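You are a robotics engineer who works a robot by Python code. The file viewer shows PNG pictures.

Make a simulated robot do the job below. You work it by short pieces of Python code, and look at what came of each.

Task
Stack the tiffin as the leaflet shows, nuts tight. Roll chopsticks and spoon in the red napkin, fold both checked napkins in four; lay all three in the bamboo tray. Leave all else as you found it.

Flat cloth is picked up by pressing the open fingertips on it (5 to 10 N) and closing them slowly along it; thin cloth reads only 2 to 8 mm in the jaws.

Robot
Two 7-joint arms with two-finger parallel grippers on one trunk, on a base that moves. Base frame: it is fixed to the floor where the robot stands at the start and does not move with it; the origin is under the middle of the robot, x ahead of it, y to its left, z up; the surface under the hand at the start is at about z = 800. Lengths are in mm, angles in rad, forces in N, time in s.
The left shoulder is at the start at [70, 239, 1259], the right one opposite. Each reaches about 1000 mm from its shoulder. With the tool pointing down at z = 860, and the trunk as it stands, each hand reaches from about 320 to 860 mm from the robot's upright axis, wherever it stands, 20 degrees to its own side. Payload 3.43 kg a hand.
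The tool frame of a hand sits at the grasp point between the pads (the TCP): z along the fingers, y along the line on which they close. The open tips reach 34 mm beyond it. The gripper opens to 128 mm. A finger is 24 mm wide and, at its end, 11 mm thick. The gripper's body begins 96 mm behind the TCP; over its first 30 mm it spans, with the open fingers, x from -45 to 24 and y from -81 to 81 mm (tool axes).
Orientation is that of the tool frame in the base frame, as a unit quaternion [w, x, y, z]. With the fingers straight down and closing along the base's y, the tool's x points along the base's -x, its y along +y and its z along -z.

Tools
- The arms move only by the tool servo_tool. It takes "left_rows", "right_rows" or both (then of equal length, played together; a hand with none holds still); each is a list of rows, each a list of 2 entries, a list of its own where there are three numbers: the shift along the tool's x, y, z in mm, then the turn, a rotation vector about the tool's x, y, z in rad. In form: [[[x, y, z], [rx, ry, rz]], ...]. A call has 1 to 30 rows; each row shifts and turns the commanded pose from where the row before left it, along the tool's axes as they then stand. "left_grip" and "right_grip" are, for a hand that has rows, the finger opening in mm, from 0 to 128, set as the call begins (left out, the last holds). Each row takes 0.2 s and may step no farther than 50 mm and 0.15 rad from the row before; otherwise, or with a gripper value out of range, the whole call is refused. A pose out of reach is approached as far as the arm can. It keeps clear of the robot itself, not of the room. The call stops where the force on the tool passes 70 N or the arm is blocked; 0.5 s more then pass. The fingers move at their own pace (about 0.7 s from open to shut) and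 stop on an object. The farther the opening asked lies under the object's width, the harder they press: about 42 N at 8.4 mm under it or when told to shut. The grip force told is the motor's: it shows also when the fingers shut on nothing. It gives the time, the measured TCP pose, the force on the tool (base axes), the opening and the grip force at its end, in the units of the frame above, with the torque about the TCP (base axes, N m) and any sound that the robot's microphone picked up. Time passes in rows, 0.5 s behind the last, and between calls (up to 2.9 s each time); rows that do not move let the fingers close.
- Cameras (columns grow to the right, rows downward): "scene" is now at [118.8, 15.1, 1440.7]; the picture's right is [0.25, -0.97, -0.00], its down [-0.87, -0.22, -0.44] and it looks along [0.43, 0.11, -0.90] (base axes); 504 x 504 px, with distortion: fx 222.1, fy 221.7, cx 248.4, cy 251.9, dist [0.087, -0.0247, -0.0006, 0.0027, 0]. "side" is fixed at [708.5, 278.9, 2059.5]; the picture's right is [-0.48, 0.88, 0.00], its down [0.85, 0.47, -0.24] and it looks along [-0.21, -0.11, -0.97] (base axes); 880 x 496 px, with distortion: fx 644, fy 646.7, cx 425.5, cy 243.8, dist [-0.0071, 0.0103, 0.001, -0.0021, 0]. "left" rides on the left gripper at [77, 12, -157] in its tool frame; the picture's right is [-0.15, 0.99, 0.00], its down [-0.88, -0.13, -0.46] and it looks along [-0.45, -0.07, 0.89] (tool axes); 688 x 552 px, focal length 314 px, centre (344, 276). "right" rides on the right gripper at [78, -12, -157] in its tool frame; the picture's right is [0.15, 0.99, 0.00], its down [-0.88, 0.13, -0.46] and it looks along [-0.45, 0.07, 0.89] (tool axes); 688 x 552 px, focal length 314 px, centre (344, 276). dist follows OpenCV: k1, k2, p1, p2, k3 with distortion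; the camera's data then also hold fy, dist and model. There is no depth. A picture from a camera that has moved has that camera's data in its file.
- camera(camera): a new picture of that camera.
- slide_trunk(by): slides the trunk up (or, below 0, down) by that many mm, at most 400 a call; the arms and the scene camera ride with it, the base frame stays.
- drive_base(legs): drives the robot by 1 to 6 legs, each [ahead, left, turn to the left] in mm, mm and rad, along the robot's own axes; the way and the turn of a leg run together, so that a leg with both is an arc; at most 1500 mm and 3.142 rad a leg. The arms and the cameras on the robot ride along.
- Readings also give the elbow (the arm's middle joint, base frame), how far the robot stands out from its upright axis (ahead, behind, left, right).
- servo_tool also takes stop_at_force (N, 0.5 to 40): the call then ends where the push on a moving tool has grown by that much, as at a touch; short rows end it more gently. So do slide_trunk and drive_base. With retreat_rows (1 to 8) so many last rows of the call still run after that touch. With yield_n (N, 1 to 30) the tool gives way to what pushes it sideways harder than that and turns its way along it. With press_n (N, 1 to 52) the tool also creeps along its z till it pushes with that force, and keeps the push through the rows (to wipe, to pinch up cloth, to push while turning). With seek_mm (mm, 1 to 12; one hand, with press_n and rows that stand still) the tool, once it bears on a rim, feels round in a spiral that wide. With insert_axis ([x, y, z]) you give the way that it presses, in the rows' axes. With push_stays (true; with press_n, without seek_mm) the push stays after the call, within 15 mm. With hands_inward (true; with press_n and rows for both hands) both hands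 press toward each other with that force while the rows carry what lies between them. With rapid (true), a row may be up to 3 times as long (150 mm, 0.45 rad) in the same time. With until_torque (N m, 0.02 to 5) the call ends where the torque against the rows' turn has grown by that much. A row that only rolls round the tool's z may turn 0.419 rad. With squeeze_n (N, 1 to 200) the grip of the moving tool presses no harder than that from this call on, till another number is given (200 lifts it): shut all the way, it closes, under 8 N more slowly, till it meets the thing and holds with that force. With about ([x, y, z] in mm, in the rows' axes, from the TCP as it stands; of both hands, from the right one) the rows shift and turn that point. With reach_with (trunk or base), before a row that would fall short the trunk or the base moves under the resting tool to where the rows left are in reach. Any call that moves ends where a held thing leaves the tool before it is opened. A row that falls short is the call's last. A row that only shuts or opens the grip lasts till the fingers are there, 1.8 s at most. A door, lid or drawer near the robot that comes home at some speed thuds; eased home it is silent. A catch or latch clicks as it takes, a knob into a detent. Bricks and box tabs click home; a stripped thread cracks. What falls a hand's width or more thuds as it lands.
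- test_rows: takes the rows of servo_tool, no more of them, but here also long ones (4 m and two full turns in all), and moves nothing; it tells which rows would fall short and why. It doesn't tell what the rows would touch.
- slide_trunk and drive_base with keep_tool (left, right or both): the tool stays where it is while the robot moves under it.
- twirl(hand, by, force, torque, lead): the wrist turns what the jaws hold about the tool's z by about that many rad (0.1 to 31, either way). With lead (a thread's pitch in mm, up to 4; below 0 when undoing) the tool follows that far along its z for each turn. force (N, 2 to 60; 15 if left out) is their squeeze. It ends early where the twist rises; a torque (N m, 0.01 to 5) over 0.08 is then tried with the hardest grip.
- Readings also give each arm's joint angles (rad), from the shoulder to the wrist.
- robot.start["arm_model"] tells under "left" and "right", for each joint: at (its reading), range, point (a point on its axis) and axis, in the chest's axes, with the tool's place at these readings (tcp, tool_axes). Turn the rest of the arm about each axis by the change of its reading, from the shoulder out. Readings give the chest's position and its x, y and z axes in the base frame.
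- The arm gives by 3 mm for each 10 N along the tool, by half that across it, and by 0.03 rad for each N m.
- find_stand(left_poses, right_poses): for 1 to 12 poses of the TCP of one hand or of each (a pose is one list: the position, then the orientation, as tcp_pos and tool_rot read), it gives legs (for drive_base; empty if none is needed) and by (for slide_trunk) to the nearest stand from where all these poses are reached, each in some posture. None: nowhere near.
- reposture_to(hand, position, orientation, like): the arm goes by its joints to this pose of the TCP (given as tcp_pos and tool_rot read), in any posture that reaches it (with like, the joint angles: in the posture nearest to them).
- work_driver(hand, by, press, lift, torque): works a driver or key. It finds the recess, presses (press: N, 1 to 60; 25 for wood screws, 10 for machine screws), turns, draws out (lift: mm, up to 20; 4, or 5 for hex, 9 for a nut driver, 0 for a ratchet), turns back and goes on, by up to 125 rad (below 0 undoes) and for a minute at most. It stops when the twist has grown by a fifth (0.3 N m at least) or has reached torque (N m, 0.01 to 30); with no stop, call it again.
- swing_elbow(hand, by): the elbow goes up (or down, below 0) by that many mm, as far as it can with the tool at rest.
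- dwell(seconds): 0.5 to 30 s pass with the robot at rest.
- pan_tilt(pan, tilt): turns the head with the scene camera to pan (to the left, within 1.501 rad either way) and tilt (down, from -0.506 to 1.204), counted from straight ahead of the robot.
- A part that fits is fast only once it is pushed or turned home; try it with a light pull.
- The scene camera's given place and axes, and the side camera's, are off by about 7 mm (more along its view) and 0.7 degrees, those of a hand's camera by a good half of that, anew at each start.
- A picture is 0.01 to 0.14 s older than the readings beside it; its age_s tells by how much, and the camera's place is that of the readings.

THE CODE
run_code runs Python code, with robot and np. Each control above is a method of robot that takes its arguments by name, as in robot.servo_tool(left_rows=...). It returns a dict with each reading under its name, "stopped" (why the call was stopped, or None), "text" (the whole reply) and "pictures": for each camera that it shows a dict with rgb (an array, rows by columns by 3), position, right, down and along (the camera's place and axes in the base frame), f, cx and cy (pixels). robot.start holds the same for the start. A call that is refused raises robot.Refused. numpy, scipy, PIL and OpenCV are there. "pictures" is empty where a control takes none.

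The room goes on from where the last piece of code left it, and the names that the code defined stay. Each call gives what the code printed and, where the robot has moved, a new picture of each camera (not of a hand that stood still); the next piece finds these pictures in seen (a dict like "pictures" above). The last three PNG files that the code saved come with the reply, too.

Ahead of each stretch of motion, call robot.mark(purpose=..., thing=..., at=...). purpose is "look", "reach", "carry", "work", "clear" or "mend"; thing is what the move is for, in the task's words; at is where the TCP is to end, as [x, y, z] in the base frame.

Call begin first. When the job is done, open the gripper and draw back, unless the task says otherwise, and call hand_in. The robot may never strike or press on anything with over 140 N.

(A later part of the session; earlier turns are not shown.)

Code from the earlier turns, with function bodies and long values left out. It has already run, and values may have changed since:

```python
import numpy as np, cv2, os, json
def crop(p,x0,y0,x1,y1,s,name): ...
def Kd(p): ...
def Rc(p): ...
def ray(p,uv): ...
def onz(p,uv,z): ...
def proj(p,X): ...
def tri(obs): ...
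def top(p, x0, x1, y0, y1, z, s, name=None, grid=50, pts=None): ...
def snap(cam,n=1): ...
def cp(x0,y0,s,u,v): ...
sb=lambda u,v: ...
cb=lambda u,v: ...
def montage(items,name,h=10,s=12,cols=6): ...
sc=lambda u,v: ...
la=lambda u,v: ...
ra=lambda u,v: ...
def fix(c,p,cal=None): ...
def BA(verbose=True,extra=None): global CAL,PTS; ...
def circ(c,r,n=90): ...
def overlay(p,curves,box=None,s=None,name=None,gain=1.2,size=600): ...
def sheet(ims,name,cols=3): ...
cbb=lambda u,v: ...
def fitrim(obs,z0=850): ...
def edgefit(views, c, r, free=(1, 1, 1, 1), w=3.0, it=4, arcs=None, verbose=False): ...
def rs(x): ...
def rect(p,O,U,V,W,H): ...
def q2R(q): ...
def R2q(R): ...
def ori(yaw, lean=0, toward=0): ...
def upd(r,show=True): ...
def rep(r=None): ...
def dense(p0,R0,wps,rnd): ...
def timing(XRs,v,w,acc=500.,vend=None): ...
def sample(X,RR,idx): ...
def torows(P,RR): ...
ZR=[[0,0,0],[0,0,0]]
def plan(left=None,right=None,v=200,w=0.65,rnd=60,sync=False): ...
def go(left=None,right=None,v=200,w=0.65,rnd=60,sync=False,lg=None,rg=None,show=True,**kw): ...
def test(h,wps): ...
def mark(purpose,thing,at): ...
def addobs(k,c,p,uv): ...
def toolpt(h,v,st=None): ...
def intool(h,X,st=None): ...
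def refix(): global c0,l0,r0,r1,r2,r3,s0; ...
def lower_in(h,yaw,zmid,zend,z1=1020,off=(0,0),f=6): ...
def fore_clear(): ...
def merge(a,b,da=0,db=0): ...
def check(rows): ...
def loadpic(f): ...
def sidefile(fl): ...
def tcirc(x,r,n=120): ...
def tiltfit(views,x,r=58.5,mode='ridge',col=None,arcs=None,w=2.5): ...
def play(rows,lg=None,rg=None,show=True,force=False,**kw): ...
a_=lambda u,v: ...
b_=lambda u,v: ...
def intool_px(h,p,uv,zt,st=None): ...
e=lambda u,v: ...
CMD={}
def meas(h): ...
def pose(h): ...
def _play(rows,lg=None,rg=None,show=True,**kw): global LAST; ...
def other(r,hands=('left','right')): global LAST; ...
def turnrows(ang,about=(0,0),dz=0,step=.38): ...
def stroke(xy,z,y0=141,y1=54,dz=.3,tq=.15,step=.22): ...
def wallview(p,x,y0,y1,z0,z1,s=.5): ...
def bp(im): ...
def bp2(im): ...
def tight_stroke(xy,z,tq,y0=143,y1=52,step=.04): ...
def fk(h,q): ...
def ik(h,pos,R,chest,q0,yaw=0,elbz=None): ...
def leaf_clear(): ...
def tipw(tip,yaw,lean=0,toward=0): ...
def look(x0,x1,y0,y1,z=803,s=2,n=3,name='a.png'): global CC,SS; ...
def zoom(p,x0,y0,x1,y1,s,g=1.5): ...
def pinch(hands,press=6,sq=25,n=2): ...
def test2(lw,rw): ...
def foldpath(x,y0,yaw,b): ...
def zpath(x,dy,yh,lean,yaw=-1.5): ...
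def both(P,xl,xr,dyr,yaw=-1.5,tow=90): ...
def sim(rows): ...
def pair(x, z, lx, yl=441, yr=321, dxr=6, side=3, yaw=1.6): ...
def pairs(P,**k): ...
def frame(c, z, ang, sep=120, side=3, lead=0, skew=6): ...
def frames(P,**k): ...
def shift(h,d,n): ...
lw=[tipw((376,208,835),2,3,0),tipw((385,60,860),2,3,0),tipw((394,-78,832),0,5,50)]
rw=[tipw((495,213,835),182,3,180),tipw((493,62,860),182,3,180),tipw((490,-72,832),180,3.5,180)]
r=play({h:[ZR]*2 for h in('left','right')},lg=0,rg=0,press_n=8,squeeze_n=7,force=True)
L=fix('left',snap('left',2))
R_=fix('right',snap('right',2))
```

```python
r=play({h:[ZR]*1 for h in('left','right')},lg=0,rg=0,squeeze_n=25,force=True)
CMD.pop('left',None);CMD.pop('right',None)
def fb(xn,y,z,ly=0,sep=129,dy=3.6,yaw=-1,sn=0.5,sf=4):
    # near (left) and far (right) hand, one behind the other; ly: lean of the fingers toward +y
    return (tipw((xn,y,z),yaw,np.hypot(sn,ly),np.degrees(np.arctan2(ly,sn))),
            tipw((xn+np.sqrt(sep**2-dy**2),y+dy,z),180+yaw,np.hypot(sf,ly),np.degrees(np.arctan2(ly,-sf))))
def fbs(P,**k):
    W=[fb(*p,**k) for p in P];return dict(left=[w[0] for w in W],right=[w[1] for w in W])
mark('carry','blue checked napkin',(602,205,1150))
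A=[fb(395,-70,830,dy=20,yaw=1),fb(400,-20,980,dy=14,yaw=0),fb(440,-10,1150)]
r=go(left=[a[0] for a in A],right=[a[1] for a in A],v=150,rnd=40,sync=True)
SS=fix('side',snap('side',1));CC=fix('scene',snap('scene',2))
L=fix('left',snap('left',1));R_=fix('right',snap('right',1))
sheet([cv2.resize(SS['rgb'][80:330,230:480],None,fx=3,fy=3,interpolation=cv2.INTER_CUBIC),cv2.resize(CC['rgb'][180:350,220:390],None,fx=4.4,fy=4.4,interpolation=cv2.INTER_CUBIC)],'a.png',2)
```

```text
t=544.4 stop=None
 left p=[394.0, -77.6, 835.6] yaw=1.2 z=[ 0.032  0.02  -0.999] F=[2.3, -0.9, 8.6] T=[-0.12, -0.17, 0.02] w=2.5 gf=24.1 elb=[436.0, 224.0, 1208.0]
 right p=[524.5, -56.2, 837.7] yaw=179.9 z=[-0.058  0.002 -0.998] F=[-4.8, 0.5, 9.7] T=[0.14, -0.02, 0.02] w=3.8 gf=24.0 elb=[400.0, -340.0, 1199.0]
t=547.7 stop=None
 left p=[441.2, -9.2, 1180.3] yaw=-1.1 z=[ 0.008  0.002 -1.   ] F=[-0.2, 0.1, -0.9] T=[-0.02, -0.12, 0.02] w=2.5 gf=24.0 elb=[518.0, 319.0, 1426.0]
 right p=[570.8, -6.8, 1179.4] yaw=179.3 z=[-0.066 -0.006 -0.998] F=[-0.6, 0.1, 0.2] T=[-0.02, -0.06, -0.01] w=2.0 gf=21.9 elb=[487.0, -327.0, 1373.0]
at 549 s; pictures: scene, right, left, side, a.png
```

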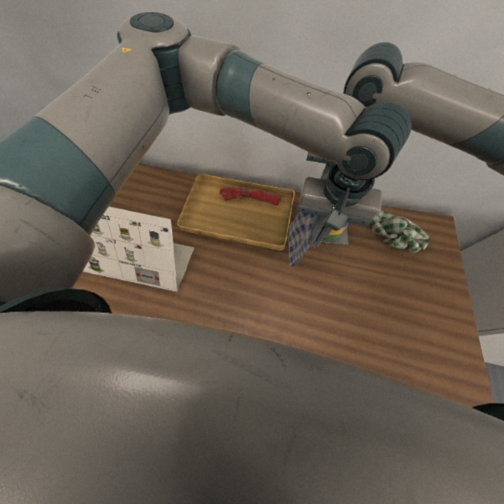

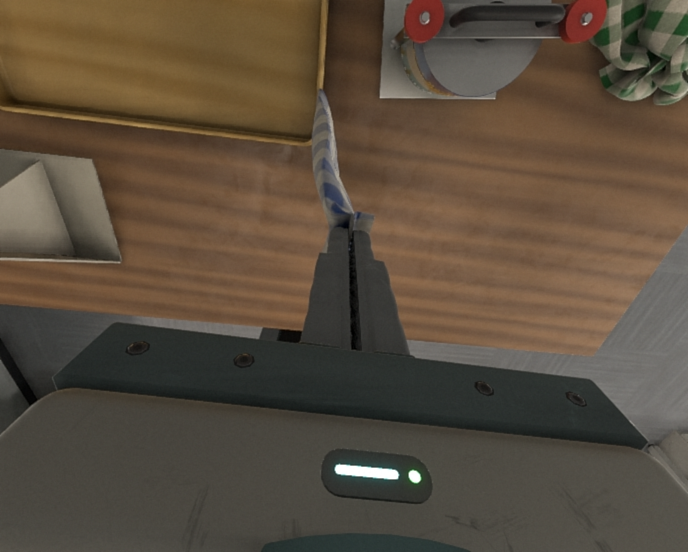

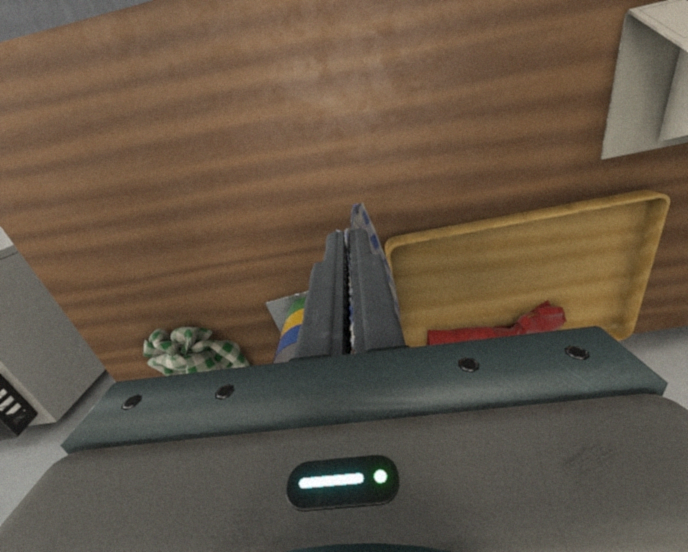

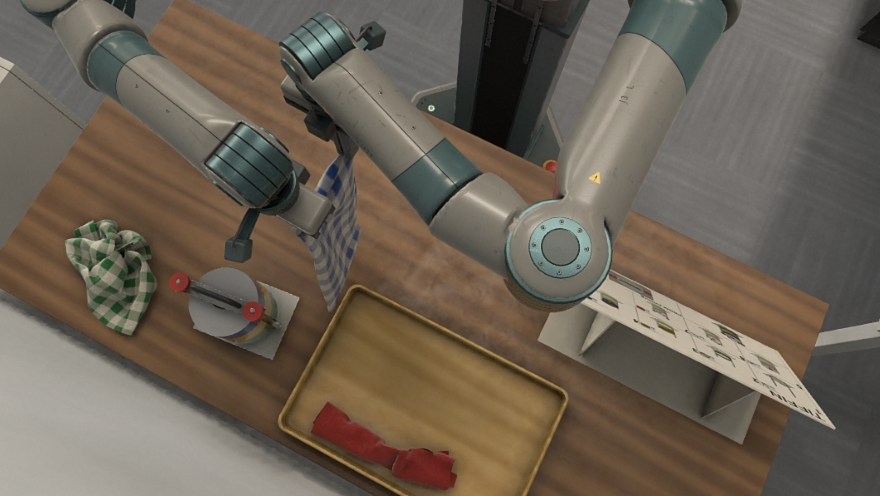

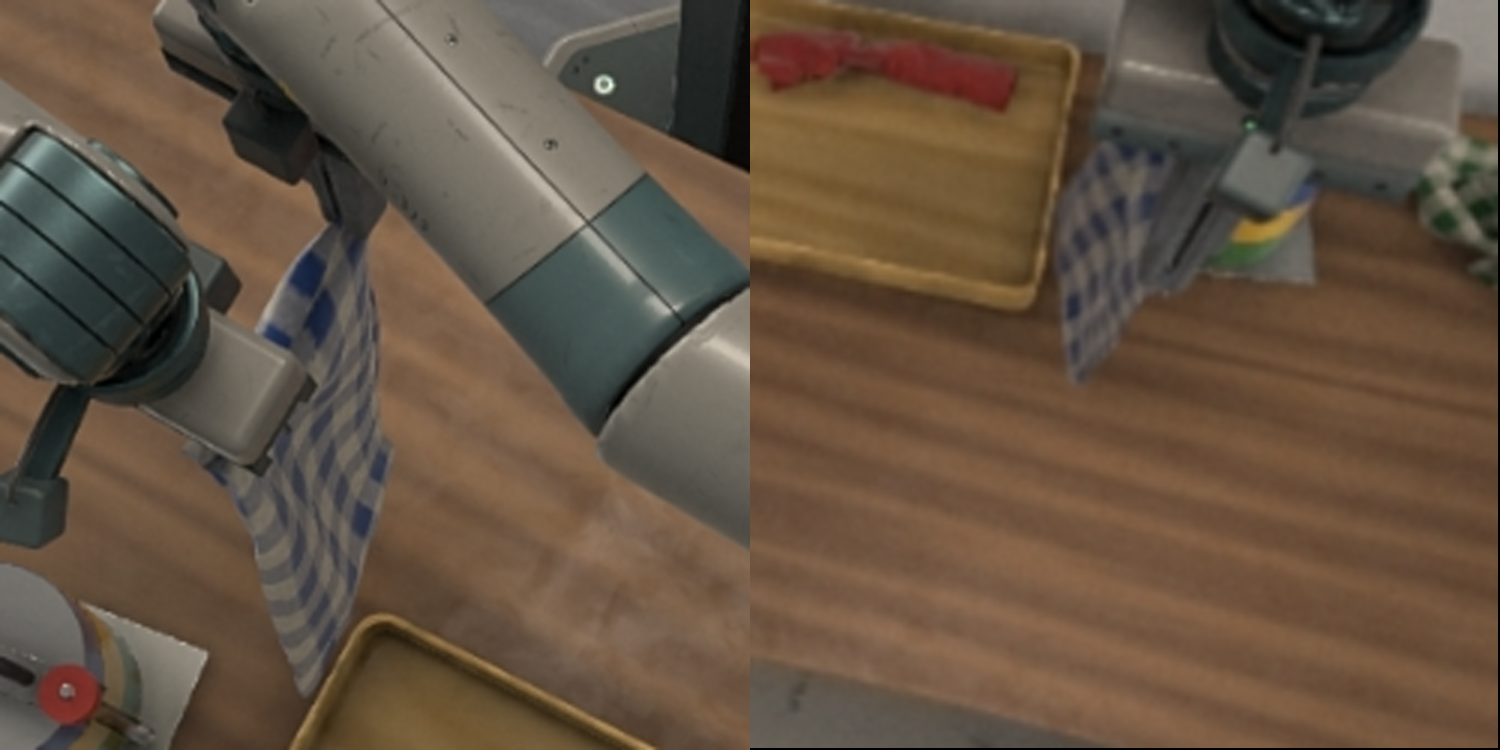

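```python
SS=fix('side',snap('side',1));CC=fix('scene',snap('scene',1))
L=fix('left',snap('left',1));R_=fix('right',snap('right',1))
sheet([zoom(SS,310,205,390,325,6,10),zoom(R_,290,70,370,190,6,10),zoom(L,330,180,410,300,6,10),zoom(CC,270,200,330,290,8,10)],'a.png',4)
```

```text
at 549 s; pictures: a.png
```

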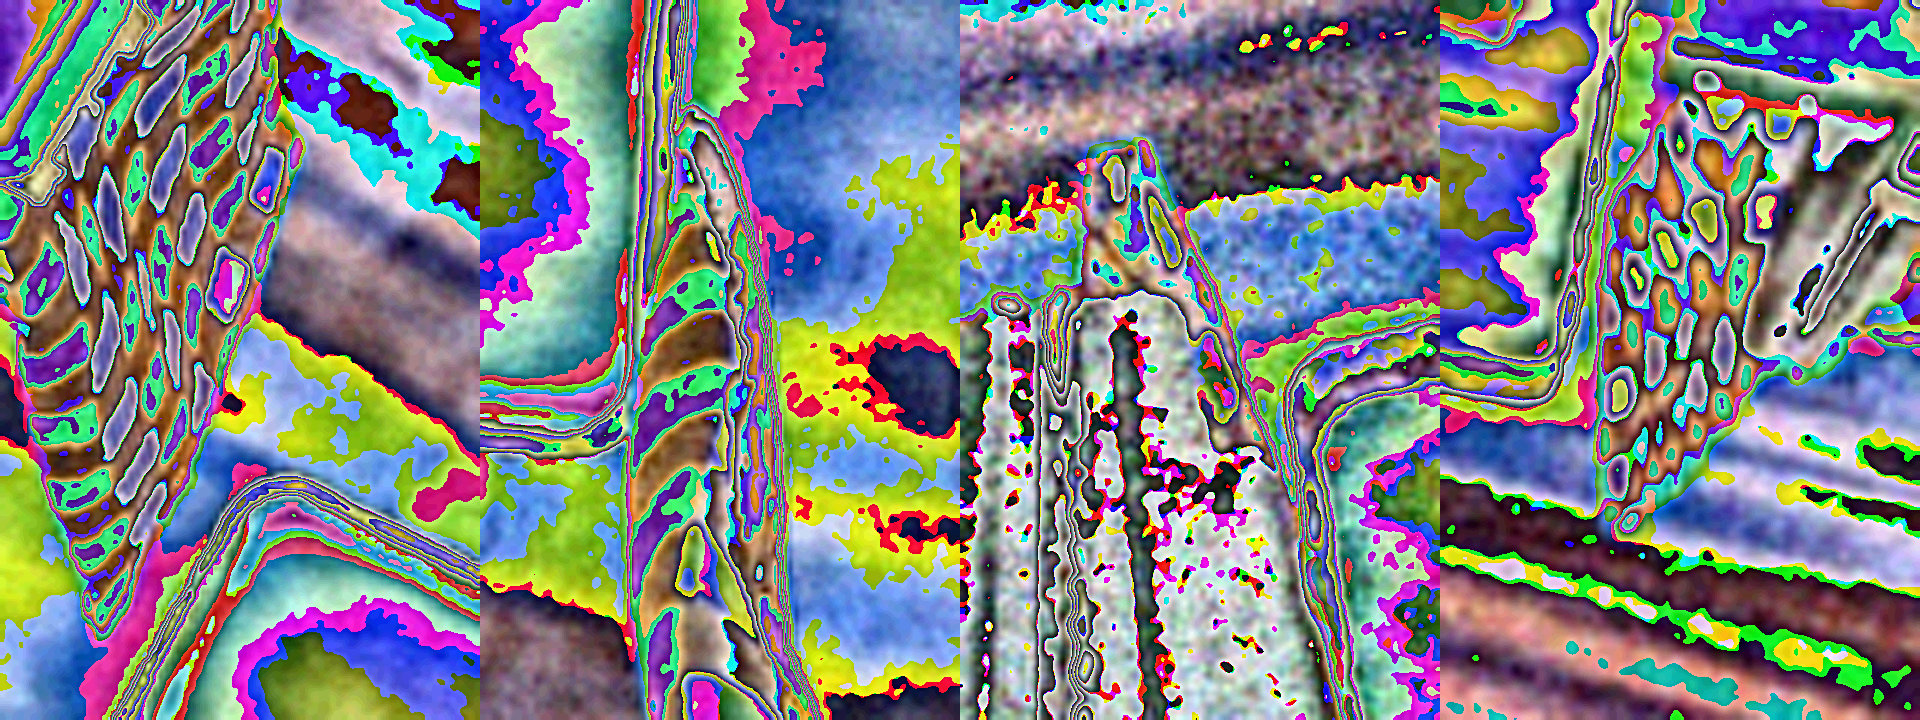

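```python
print('crease',tri([(SS,(326.3,311.2)),(R_,(324,88))]))
print('free',tri([(SS,(359,227.5)),(L,(360,203.7)),(CC,(293,266.5))]))
print(toolpt('left',[0,0,34]),toolpt('right',[0,0,34]))
sheet([zoom(SS,310,205,390,325,6,1),zoom(R_,290,70,370,190,6,1),zoom(L,330,180,410,300,6,1),zoom(CC,270,200,330,290,8,1)],'a.png',4)
```

```text
crease (array([653.89982585,  33.09080447, 882.03266599]), [0.3, 0.3])
free (array([486.81643914,   1.80297588, 873.3097564 ]), [1.9, 2.8, 4.6])
[ 441.4726481    -9.13472764 1146.30115586] [ 568.55507814   -6.99049678 1145.47472864]
at 549 s; pictures: a.png
```

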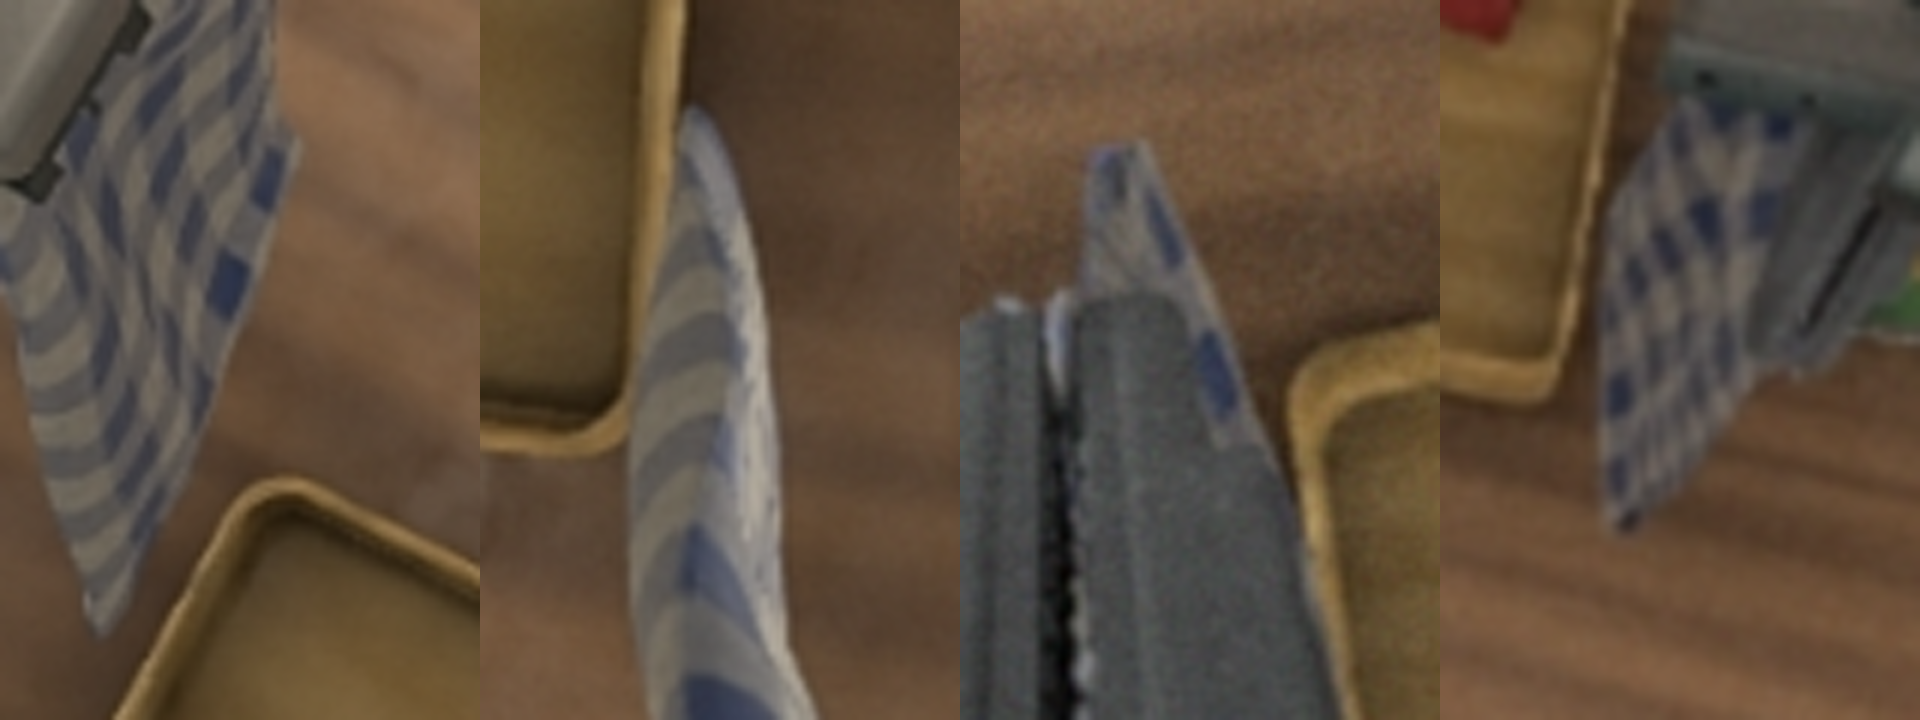

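```python
print(tri([(SS,(359,227.5)),(L,(360,203.7))]),tri([(SS,(359,227.5)),(CC,(293,266.5))]))
r=robot.drive_base(legs=[[98,215,0]]);other(r)
print(r['stopped'],[l for l in r['text'].split('\n') if 'robot x' in l or 'chest pos' in l])
def fb2(xn,y,z,dy,dz,ly=0,sep=127.5,yaw=-1,sn=0.5,sf=4):
    return (tipw((xn,y,z),yaw,np.hypot(sn,ly),np.degrees(np.arctan2(ly,sn))),
            tipw((xn+np.sqrt(sep**2-dy**2-dz**2),y+dy,z+dz),180+yaw,np.hypot(sf,ly),np.degrees(np.arctan2(ly,-sf))))
def fbs2(P,**k):
    W=[fb2(*p,**k) for p in P];return dict(left=[w[0] for w in W],right=[w[1] for w in W])
if not r['stopped']:
    r=go(**fbs2([(602,200,1135,-4,-24)]),v=60,sync=True)
SS=fix('side',snap('side',1));CC=fix('scene',snap('scene',1))
L=fix('left',snap('left',1));R_=fix('right',snap('right',1))
sheet([zoom(SS,300,230,480,430,4,1),zoom(R_,270,40,410,240,4,1),zoom(L,300,130,440,330,4,1)],'a.png',3)
```

```text
(array([486.99425798,   4.2136138 , 874.06324186]), [0.4, 0.4]) (array([ 4.86994255e+02, -2.58809512e-03,  8.70812446e+02]), [3.1, 3.1])
t=551.9 stop=None
 left p=[536.0, 208.6, 1180.9] yaw=-1.1 z=[ 0.006  0.002 -1.   ] F=[0.1, 0.2, -0.9] T=[-0.02, -0.03, 0.02] w=2.5 gf=24.6 elb=[612.0, 538.0, 1426.0]
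 right p=[665.4, 211.4, 1180.2] yaw=179.4 z=[-0.064 -0.004 -0.998] F=[-0.6, -0.3, 0.3] T=[0.04, -0.07, -0.02] w=2.0 gf=22.1 elb=[582.0, -108.0, 1374.0]
None ['robot x, y, heading: [114.4, 286.5, 0.01]', 'chest position: [121.2, 280.7, 1447.8]']
t=554.2 stop=None
 left p=[602.2, 200.8, 1169.0] yaw=-1.1 z=[ 0.008 -0.    -1.   ] F=[1.6, 0.2, -1.4] T=[-0.07, -0.15, 0.01] w=2.5 gf=24.5 elb=[611.0, 539.0, 1419.0]
 right p=[729.0, 196.6, 1145.0] yaw=179.0 z=[-0.068 -0.001 -0.998] F=[-2.4, -0.1, 1.7] T=[0.05, 0.04, -0.01] w=2.0 gf=22.4 elb=[582.0, -101.0, 1361.0]
at 554 s; pictures: scene, right, left, side
```

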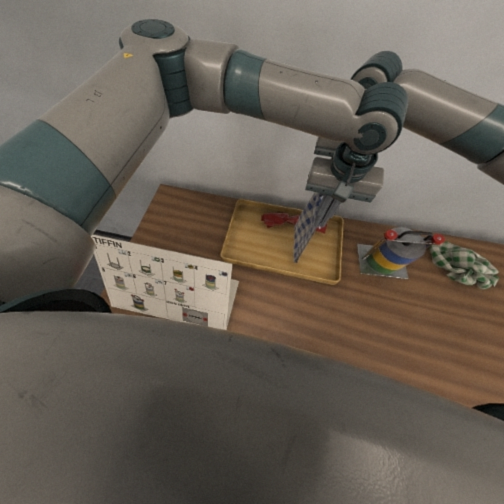

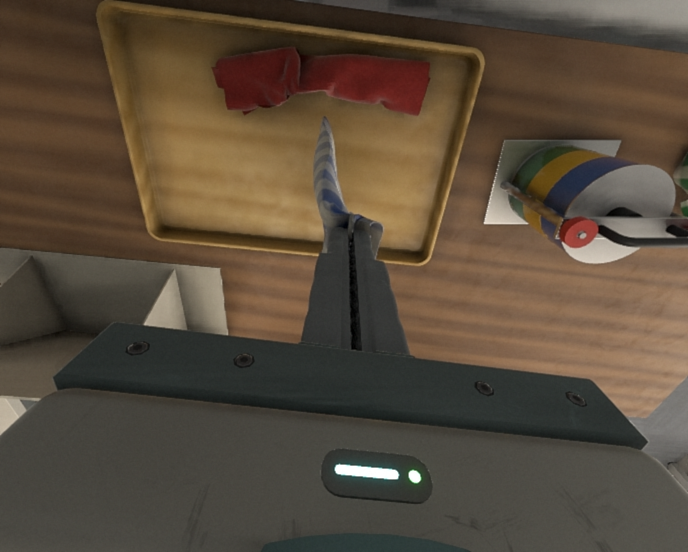

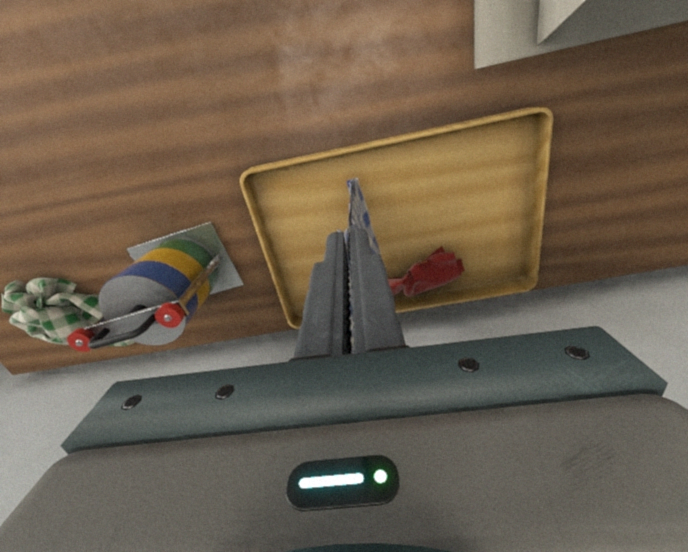

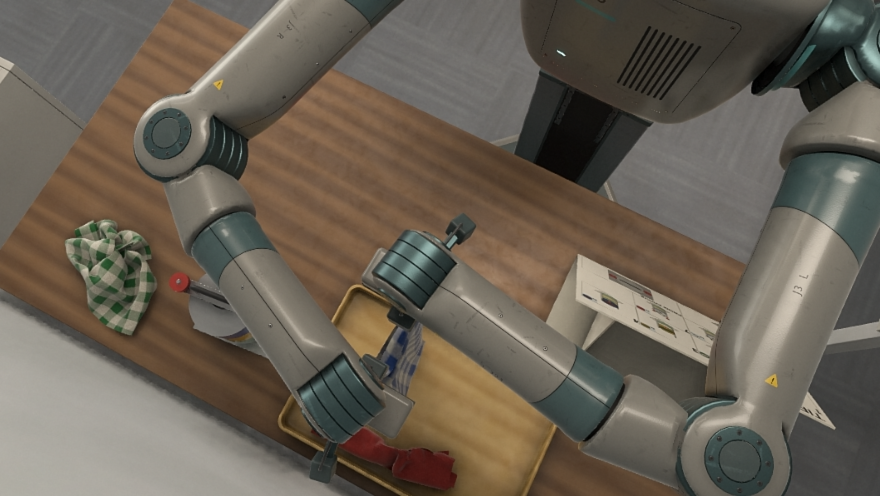

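```python
sheet([zoom(SS,350,300,470,450,5,1),zoom(R_,280,90,380,240,5,1),zoom(L,310,150,410,300,5,1),zoom(CC,280,180,340,274,8,1)],'a2.png',4)
print('free',tri([(L,(353,181)),(CC,(296,262))]))
for z in (825,835,845,855,865): print(z,np.round(onz(R_,(324,117),z)),np.round(onz(L,(353,181),z)))
```

```text
free (array([614.55771253, 207.2204733 , 848.76810514]), [1.7, 1.7])
825 [777. 235. 825.] [620. 209. 825.]
835 [778. 234. 835.] [618. 209. 835.]
845 [779. 234. 845.] [616. 209. 845.]
855 [780. 233. 855.] [614. 209. 855.]
865 [781. 233. 865.] [612. 209. 865.]
at 554 s; pictures: none, as the robot has not moved
```

```python
sheet([zoom(SS,350,300,470,450,5,1),zoom(R_,280,90,400,240,5,1),zoom(CC,270,180,345,274,8,1)],'a.png',3)
for z in (825,845,865): print(z,proj(SS,np.array([onz(R_,(324,117),z)])),proj(CC,np.array([onz(R_,(324,117),z)])))
print(proj(SS,np.array([[615,208,850.]])))
```

```text
825 [[390.72278928 427.016728  ]] [[294.24455958 228.25283683]]
845 [[389.09947261 427.95204494]] [[295.50647367 225.36097986]]
865 [[387.42043147 428.91945546]] [[296.81981527 222.35445385]]
[[420.53910927 340.43840888]]
at 554 s; pictures: a.png
```

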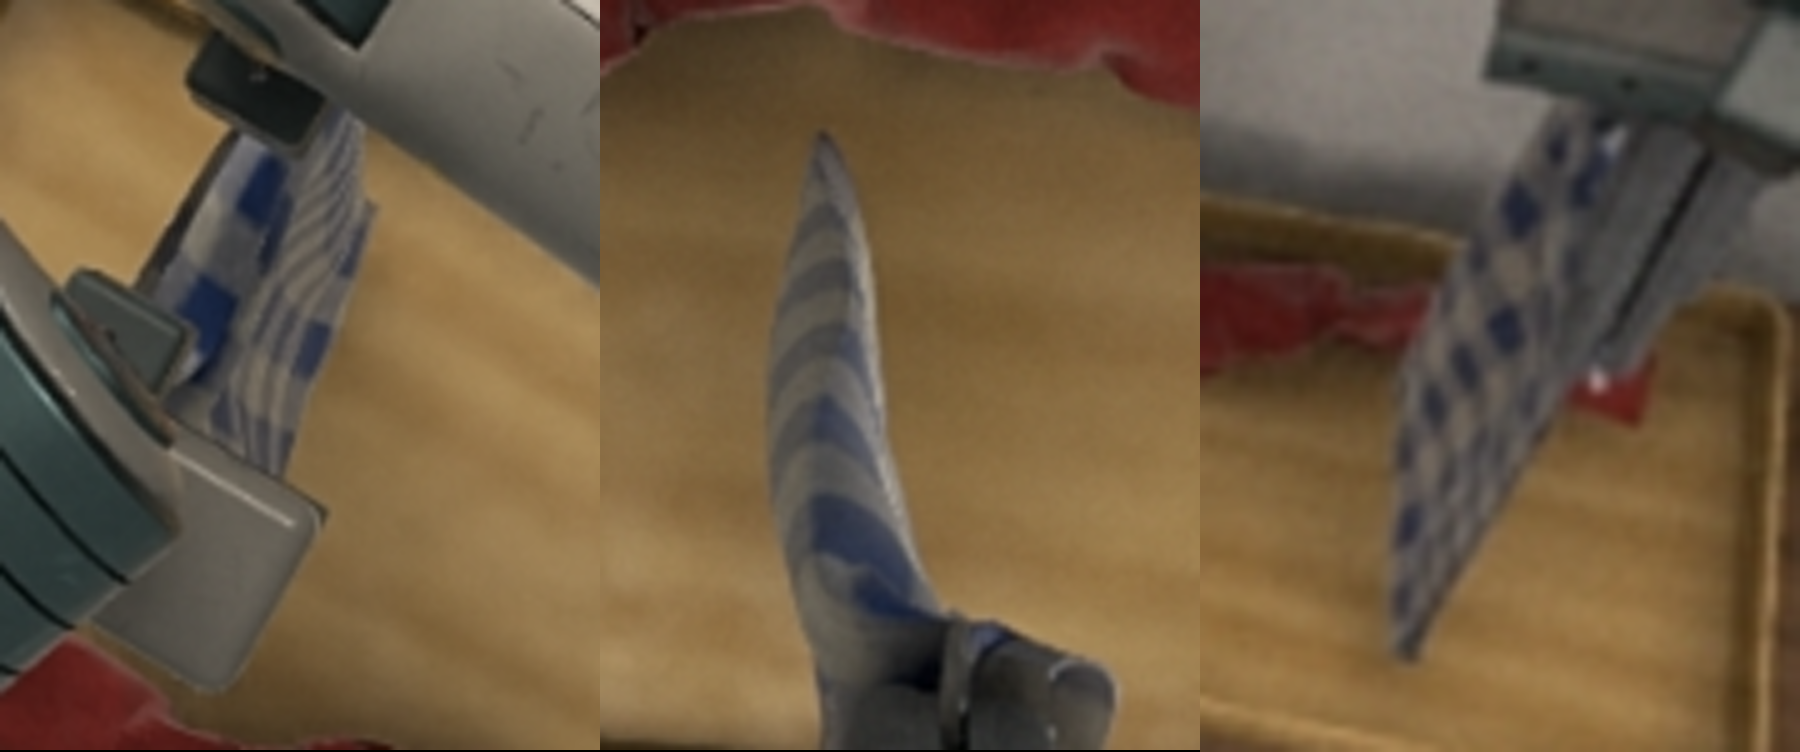

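```python
mark('work','blue checked napkin',(592,500,984))
P=[(592,210,1110,-4,-32),(592,245,1095,-6,-32),(592,290,1078,-8,-32),(592,345,1046,-11,-31),(592,498,950,-16,-29)]
r=go(**fbs2(P,sep=126),v=110,rnd=20,sync=True)
print(leaf_clear())
SS=fix('side',snap('side',1));CC=fix('scene',snap('scene',2))
L=fix('left',snap('left',2));R_=fix('right',snap('right',2))
sheet([top(L,550,810,260,520,807,2.4),top(R_,550,810,260,520,807,2.4),top(CC,550,810,260,520,807,2.4)],'b.png',3)
```

```text
t=558.5 stop=None
 left p=[591.8, 499.5, 982.4] yaw=-1.1 z=[ 0.008 -0.002 -1.   ] F=[2.6, -0.7, -2.0] T=[-0.02, -0.15, 0.01] w=2.5 gf=24.5 elb=[493.0, 800.0, 1342.0]
 right p=[716.7, 483.5, 953.8] yaw=179.0 z=[-0.072 -0.001 -0.997] F=[-3.4, 0.1, 2.3] T=[0.1, 0.07, -0.04] w=2.0 gf=22.3 elb=[543.0, 211.0, 1274.0]
(203, 280)
at 559 s; pictures: scene, right, left, side, b.png
```

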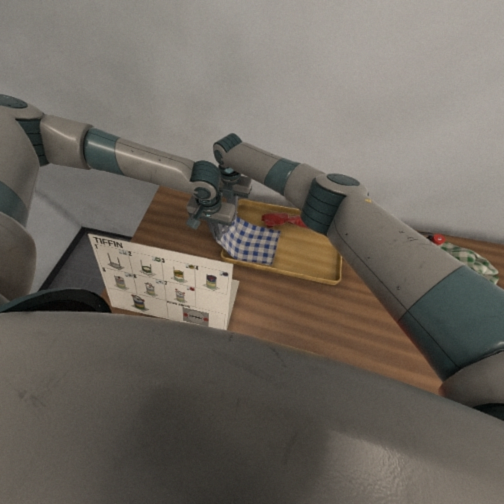

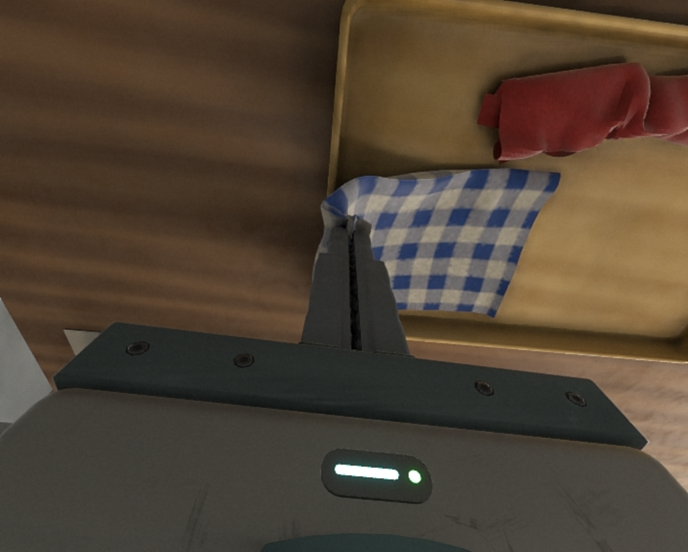

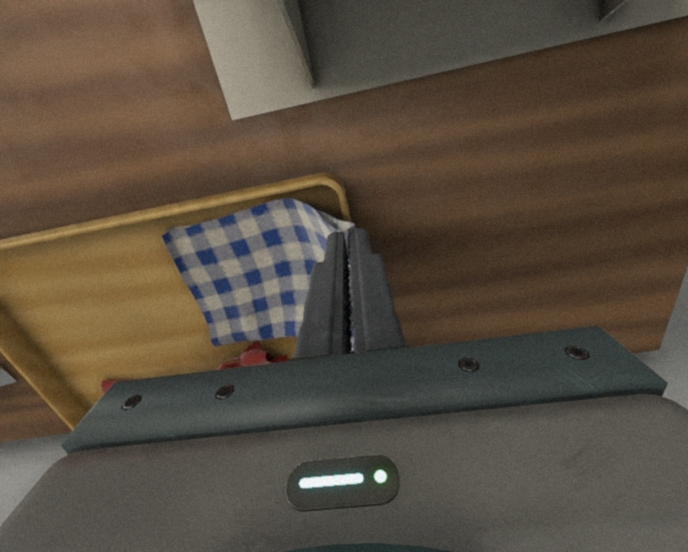

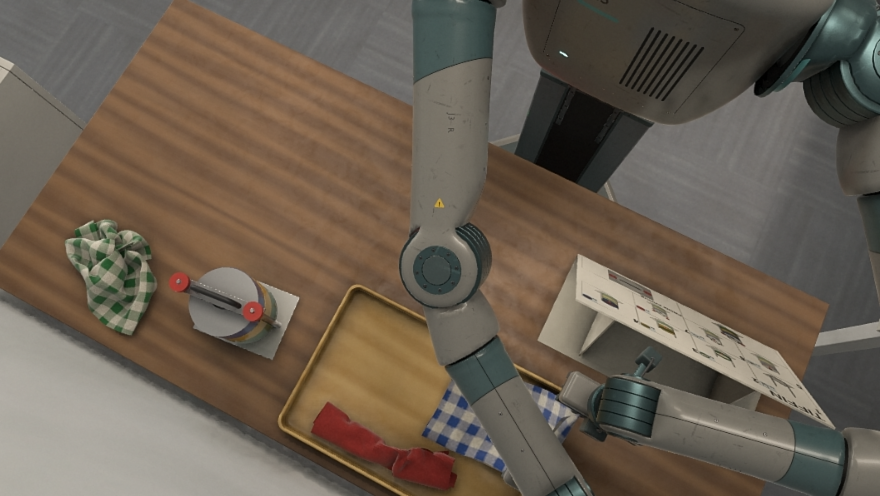

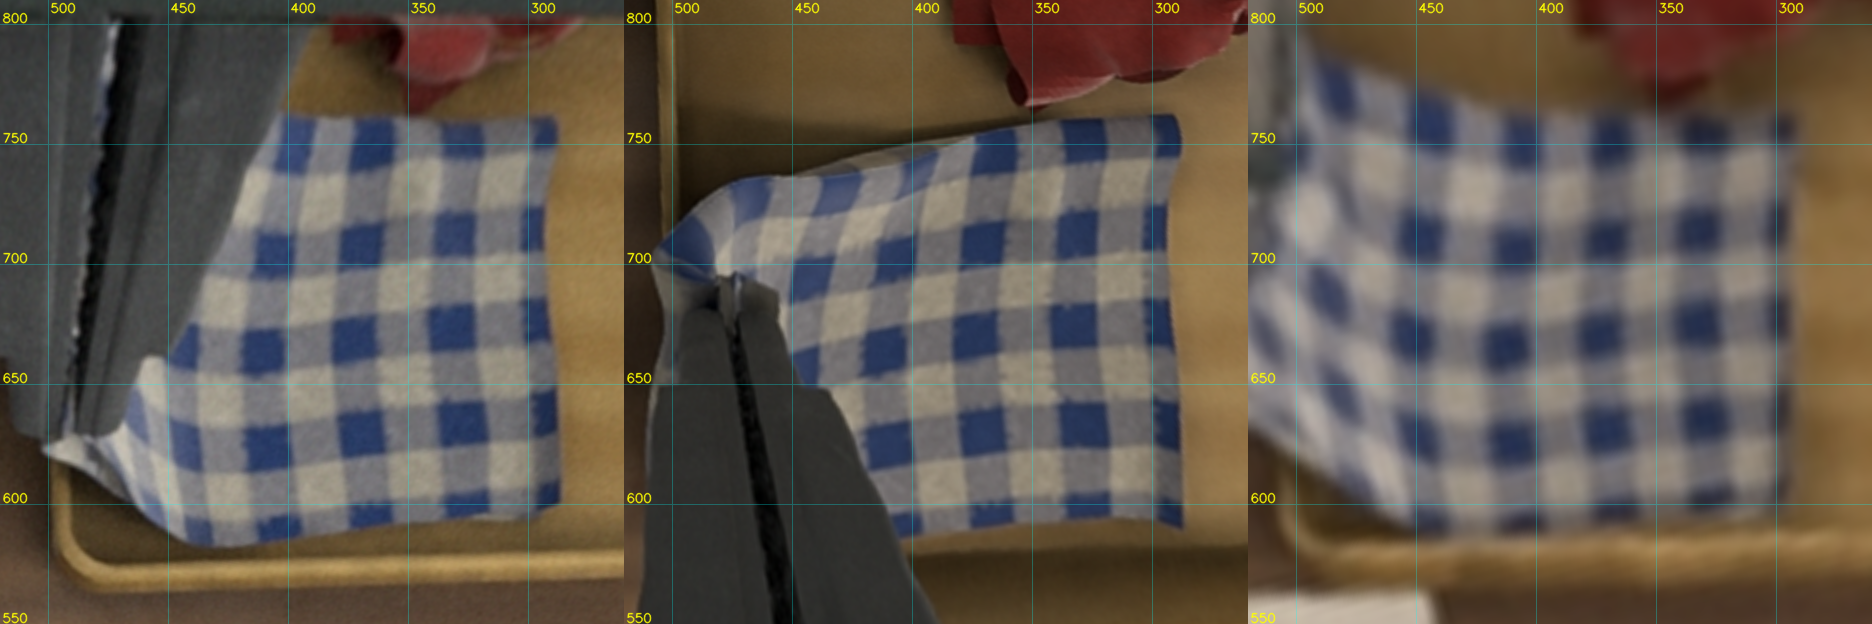

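```python
mark('work','blue checked napkin',(606,324,847))
P=[(597,468,935,-10,-22),(604,405,900,1,-10),(606,323,834,10,-1),(606,324,813.5,10,0)]
r=go(**fbs2(P,sep=126.5,sn=0.5,sf=2.5),v=100,rnd=18,sync=True)
print(leaf_clear())
L=fix('left',snap('left',2));R_=fix('right',snap('right',2))
sheet([top(L,560,790,260,500,811,3.4),top(R_,560,790,260,500,811,3.4)],'b.png',2)
```

```text
t=562.4 stop=None
 left p=[605.7, 324.2, 848.1] yaw=-1.1 z=[ 0.006 -0.    -1.   ] F=[0.5, 0.1, -0.3] T=[0.01, -0.05, 0.03] w=2.5 gf=24.1 elb=[541.0, 623.0, 1233.0]
 right p=[733.9, 335.1, 848.6] yaw=178.9 z=[-0.042 -0.004 -0.999] F=[0.0, -0.4, 3.9] T=[0.06, -0.09, 0.01] w=2.0 gf=21.6 elb=[547.0, 90.0, 1218.0]
(142, 189)
at 562 s; pictures: scene, right, left, side, b.png
```

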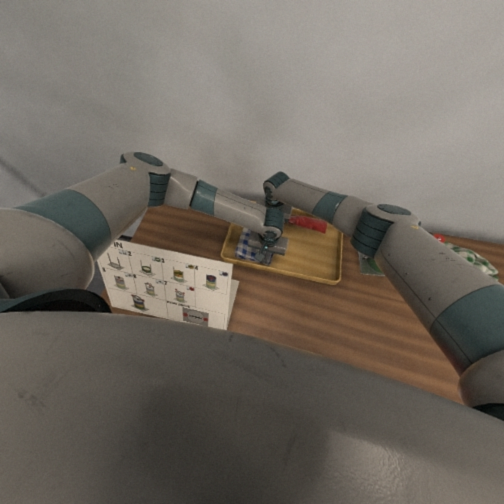

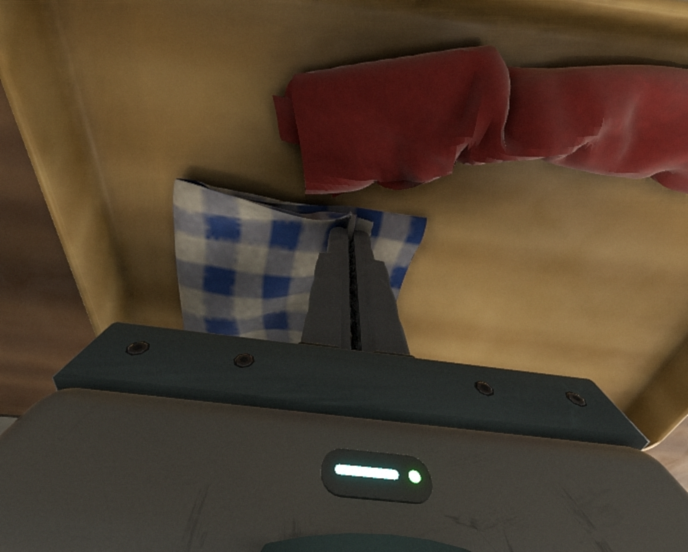

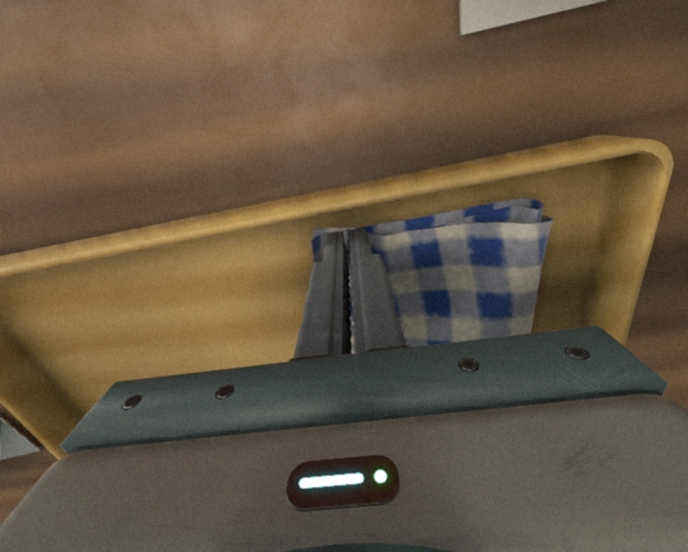

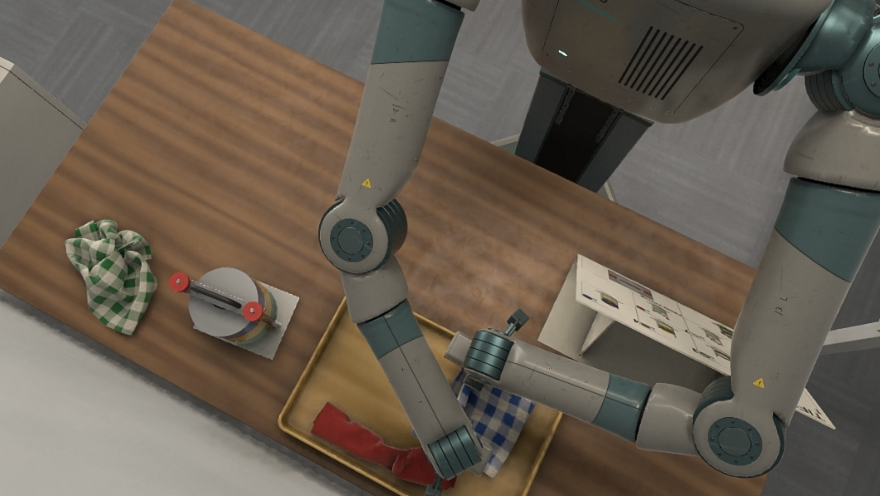

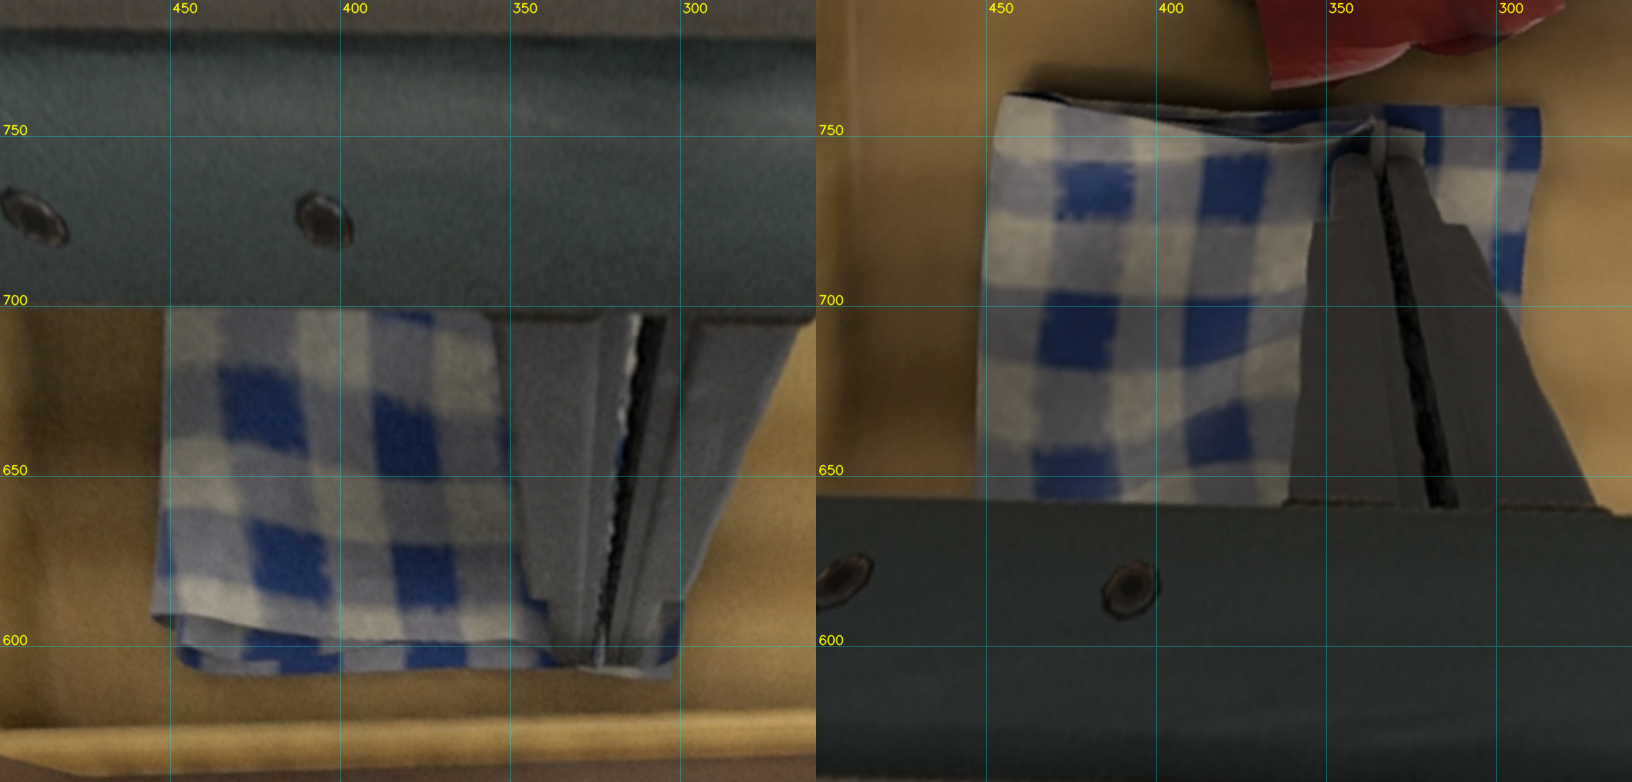

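```python
mark('work','blue checked napkin',(606,324,845))
CMD.pop('left',None);CMD.pop('right',None)
r=go(left=[((605.7,324.2,845.5),None)],v=15,show=False)
r=play({h:[ZR]*3 for h in('left','right')},press_n=6,force=True)
r=play({h:[ZR]*2 for h in('left','right')},lg=46,rg=46,press_n=6,force=True)
L=fix('left',snap('left',2));R_=fix('right',snap('right',2))
sheet([top(L,560,790,260,500,811,3.4),top(R_,560,790,260,500,811,3.4)],'b.png',2)
```

```text
t=564.2 stop=None
 left p=[605.6, 322.8, 842.8] yaw=-1.1 z=[ 0.006 -0.    -1.   ] F=[-0.4, 1.2, 8.0] T=[0.03, -0.11, 0.02] w=2.5 gf=24.3 elb=[539.0, 620.0, 1230.0]
 right p=[733.3, 335.0, 847.9] yaw=179.0 z=[-0.042 -0.004 -0.999] F=[-0.2, -0.1, 3.9] T=[0.0, -0.09, 0.01] w=2.0 gf=21.7 elb=[546.0, 91.0, 1217.0]
t=565.4 stop=None
 left p=[605.6, 321.2, 842.8] yaw=-1.1 z=[ 0.008  0.002 -1.   ] F=[0.2, -0.8, 5.7] T=[0.06, -0.06, -0.01] w=45.8 gf=0.1 elb=[539.0, 619.0, 1229.0]
 right p=[733.6, 334.3, 845.3] yaw=179.0 z=[-0.042 -0.004 -0.999] F=[0.0, -0.1, 0.5] T=[0.03, -0.03, 0.0] w=45.5 gf=0.0 elb=[545.0, 91.0, 1216.0]
at 565 s; pictures: scene, right, left, side, b.png
```

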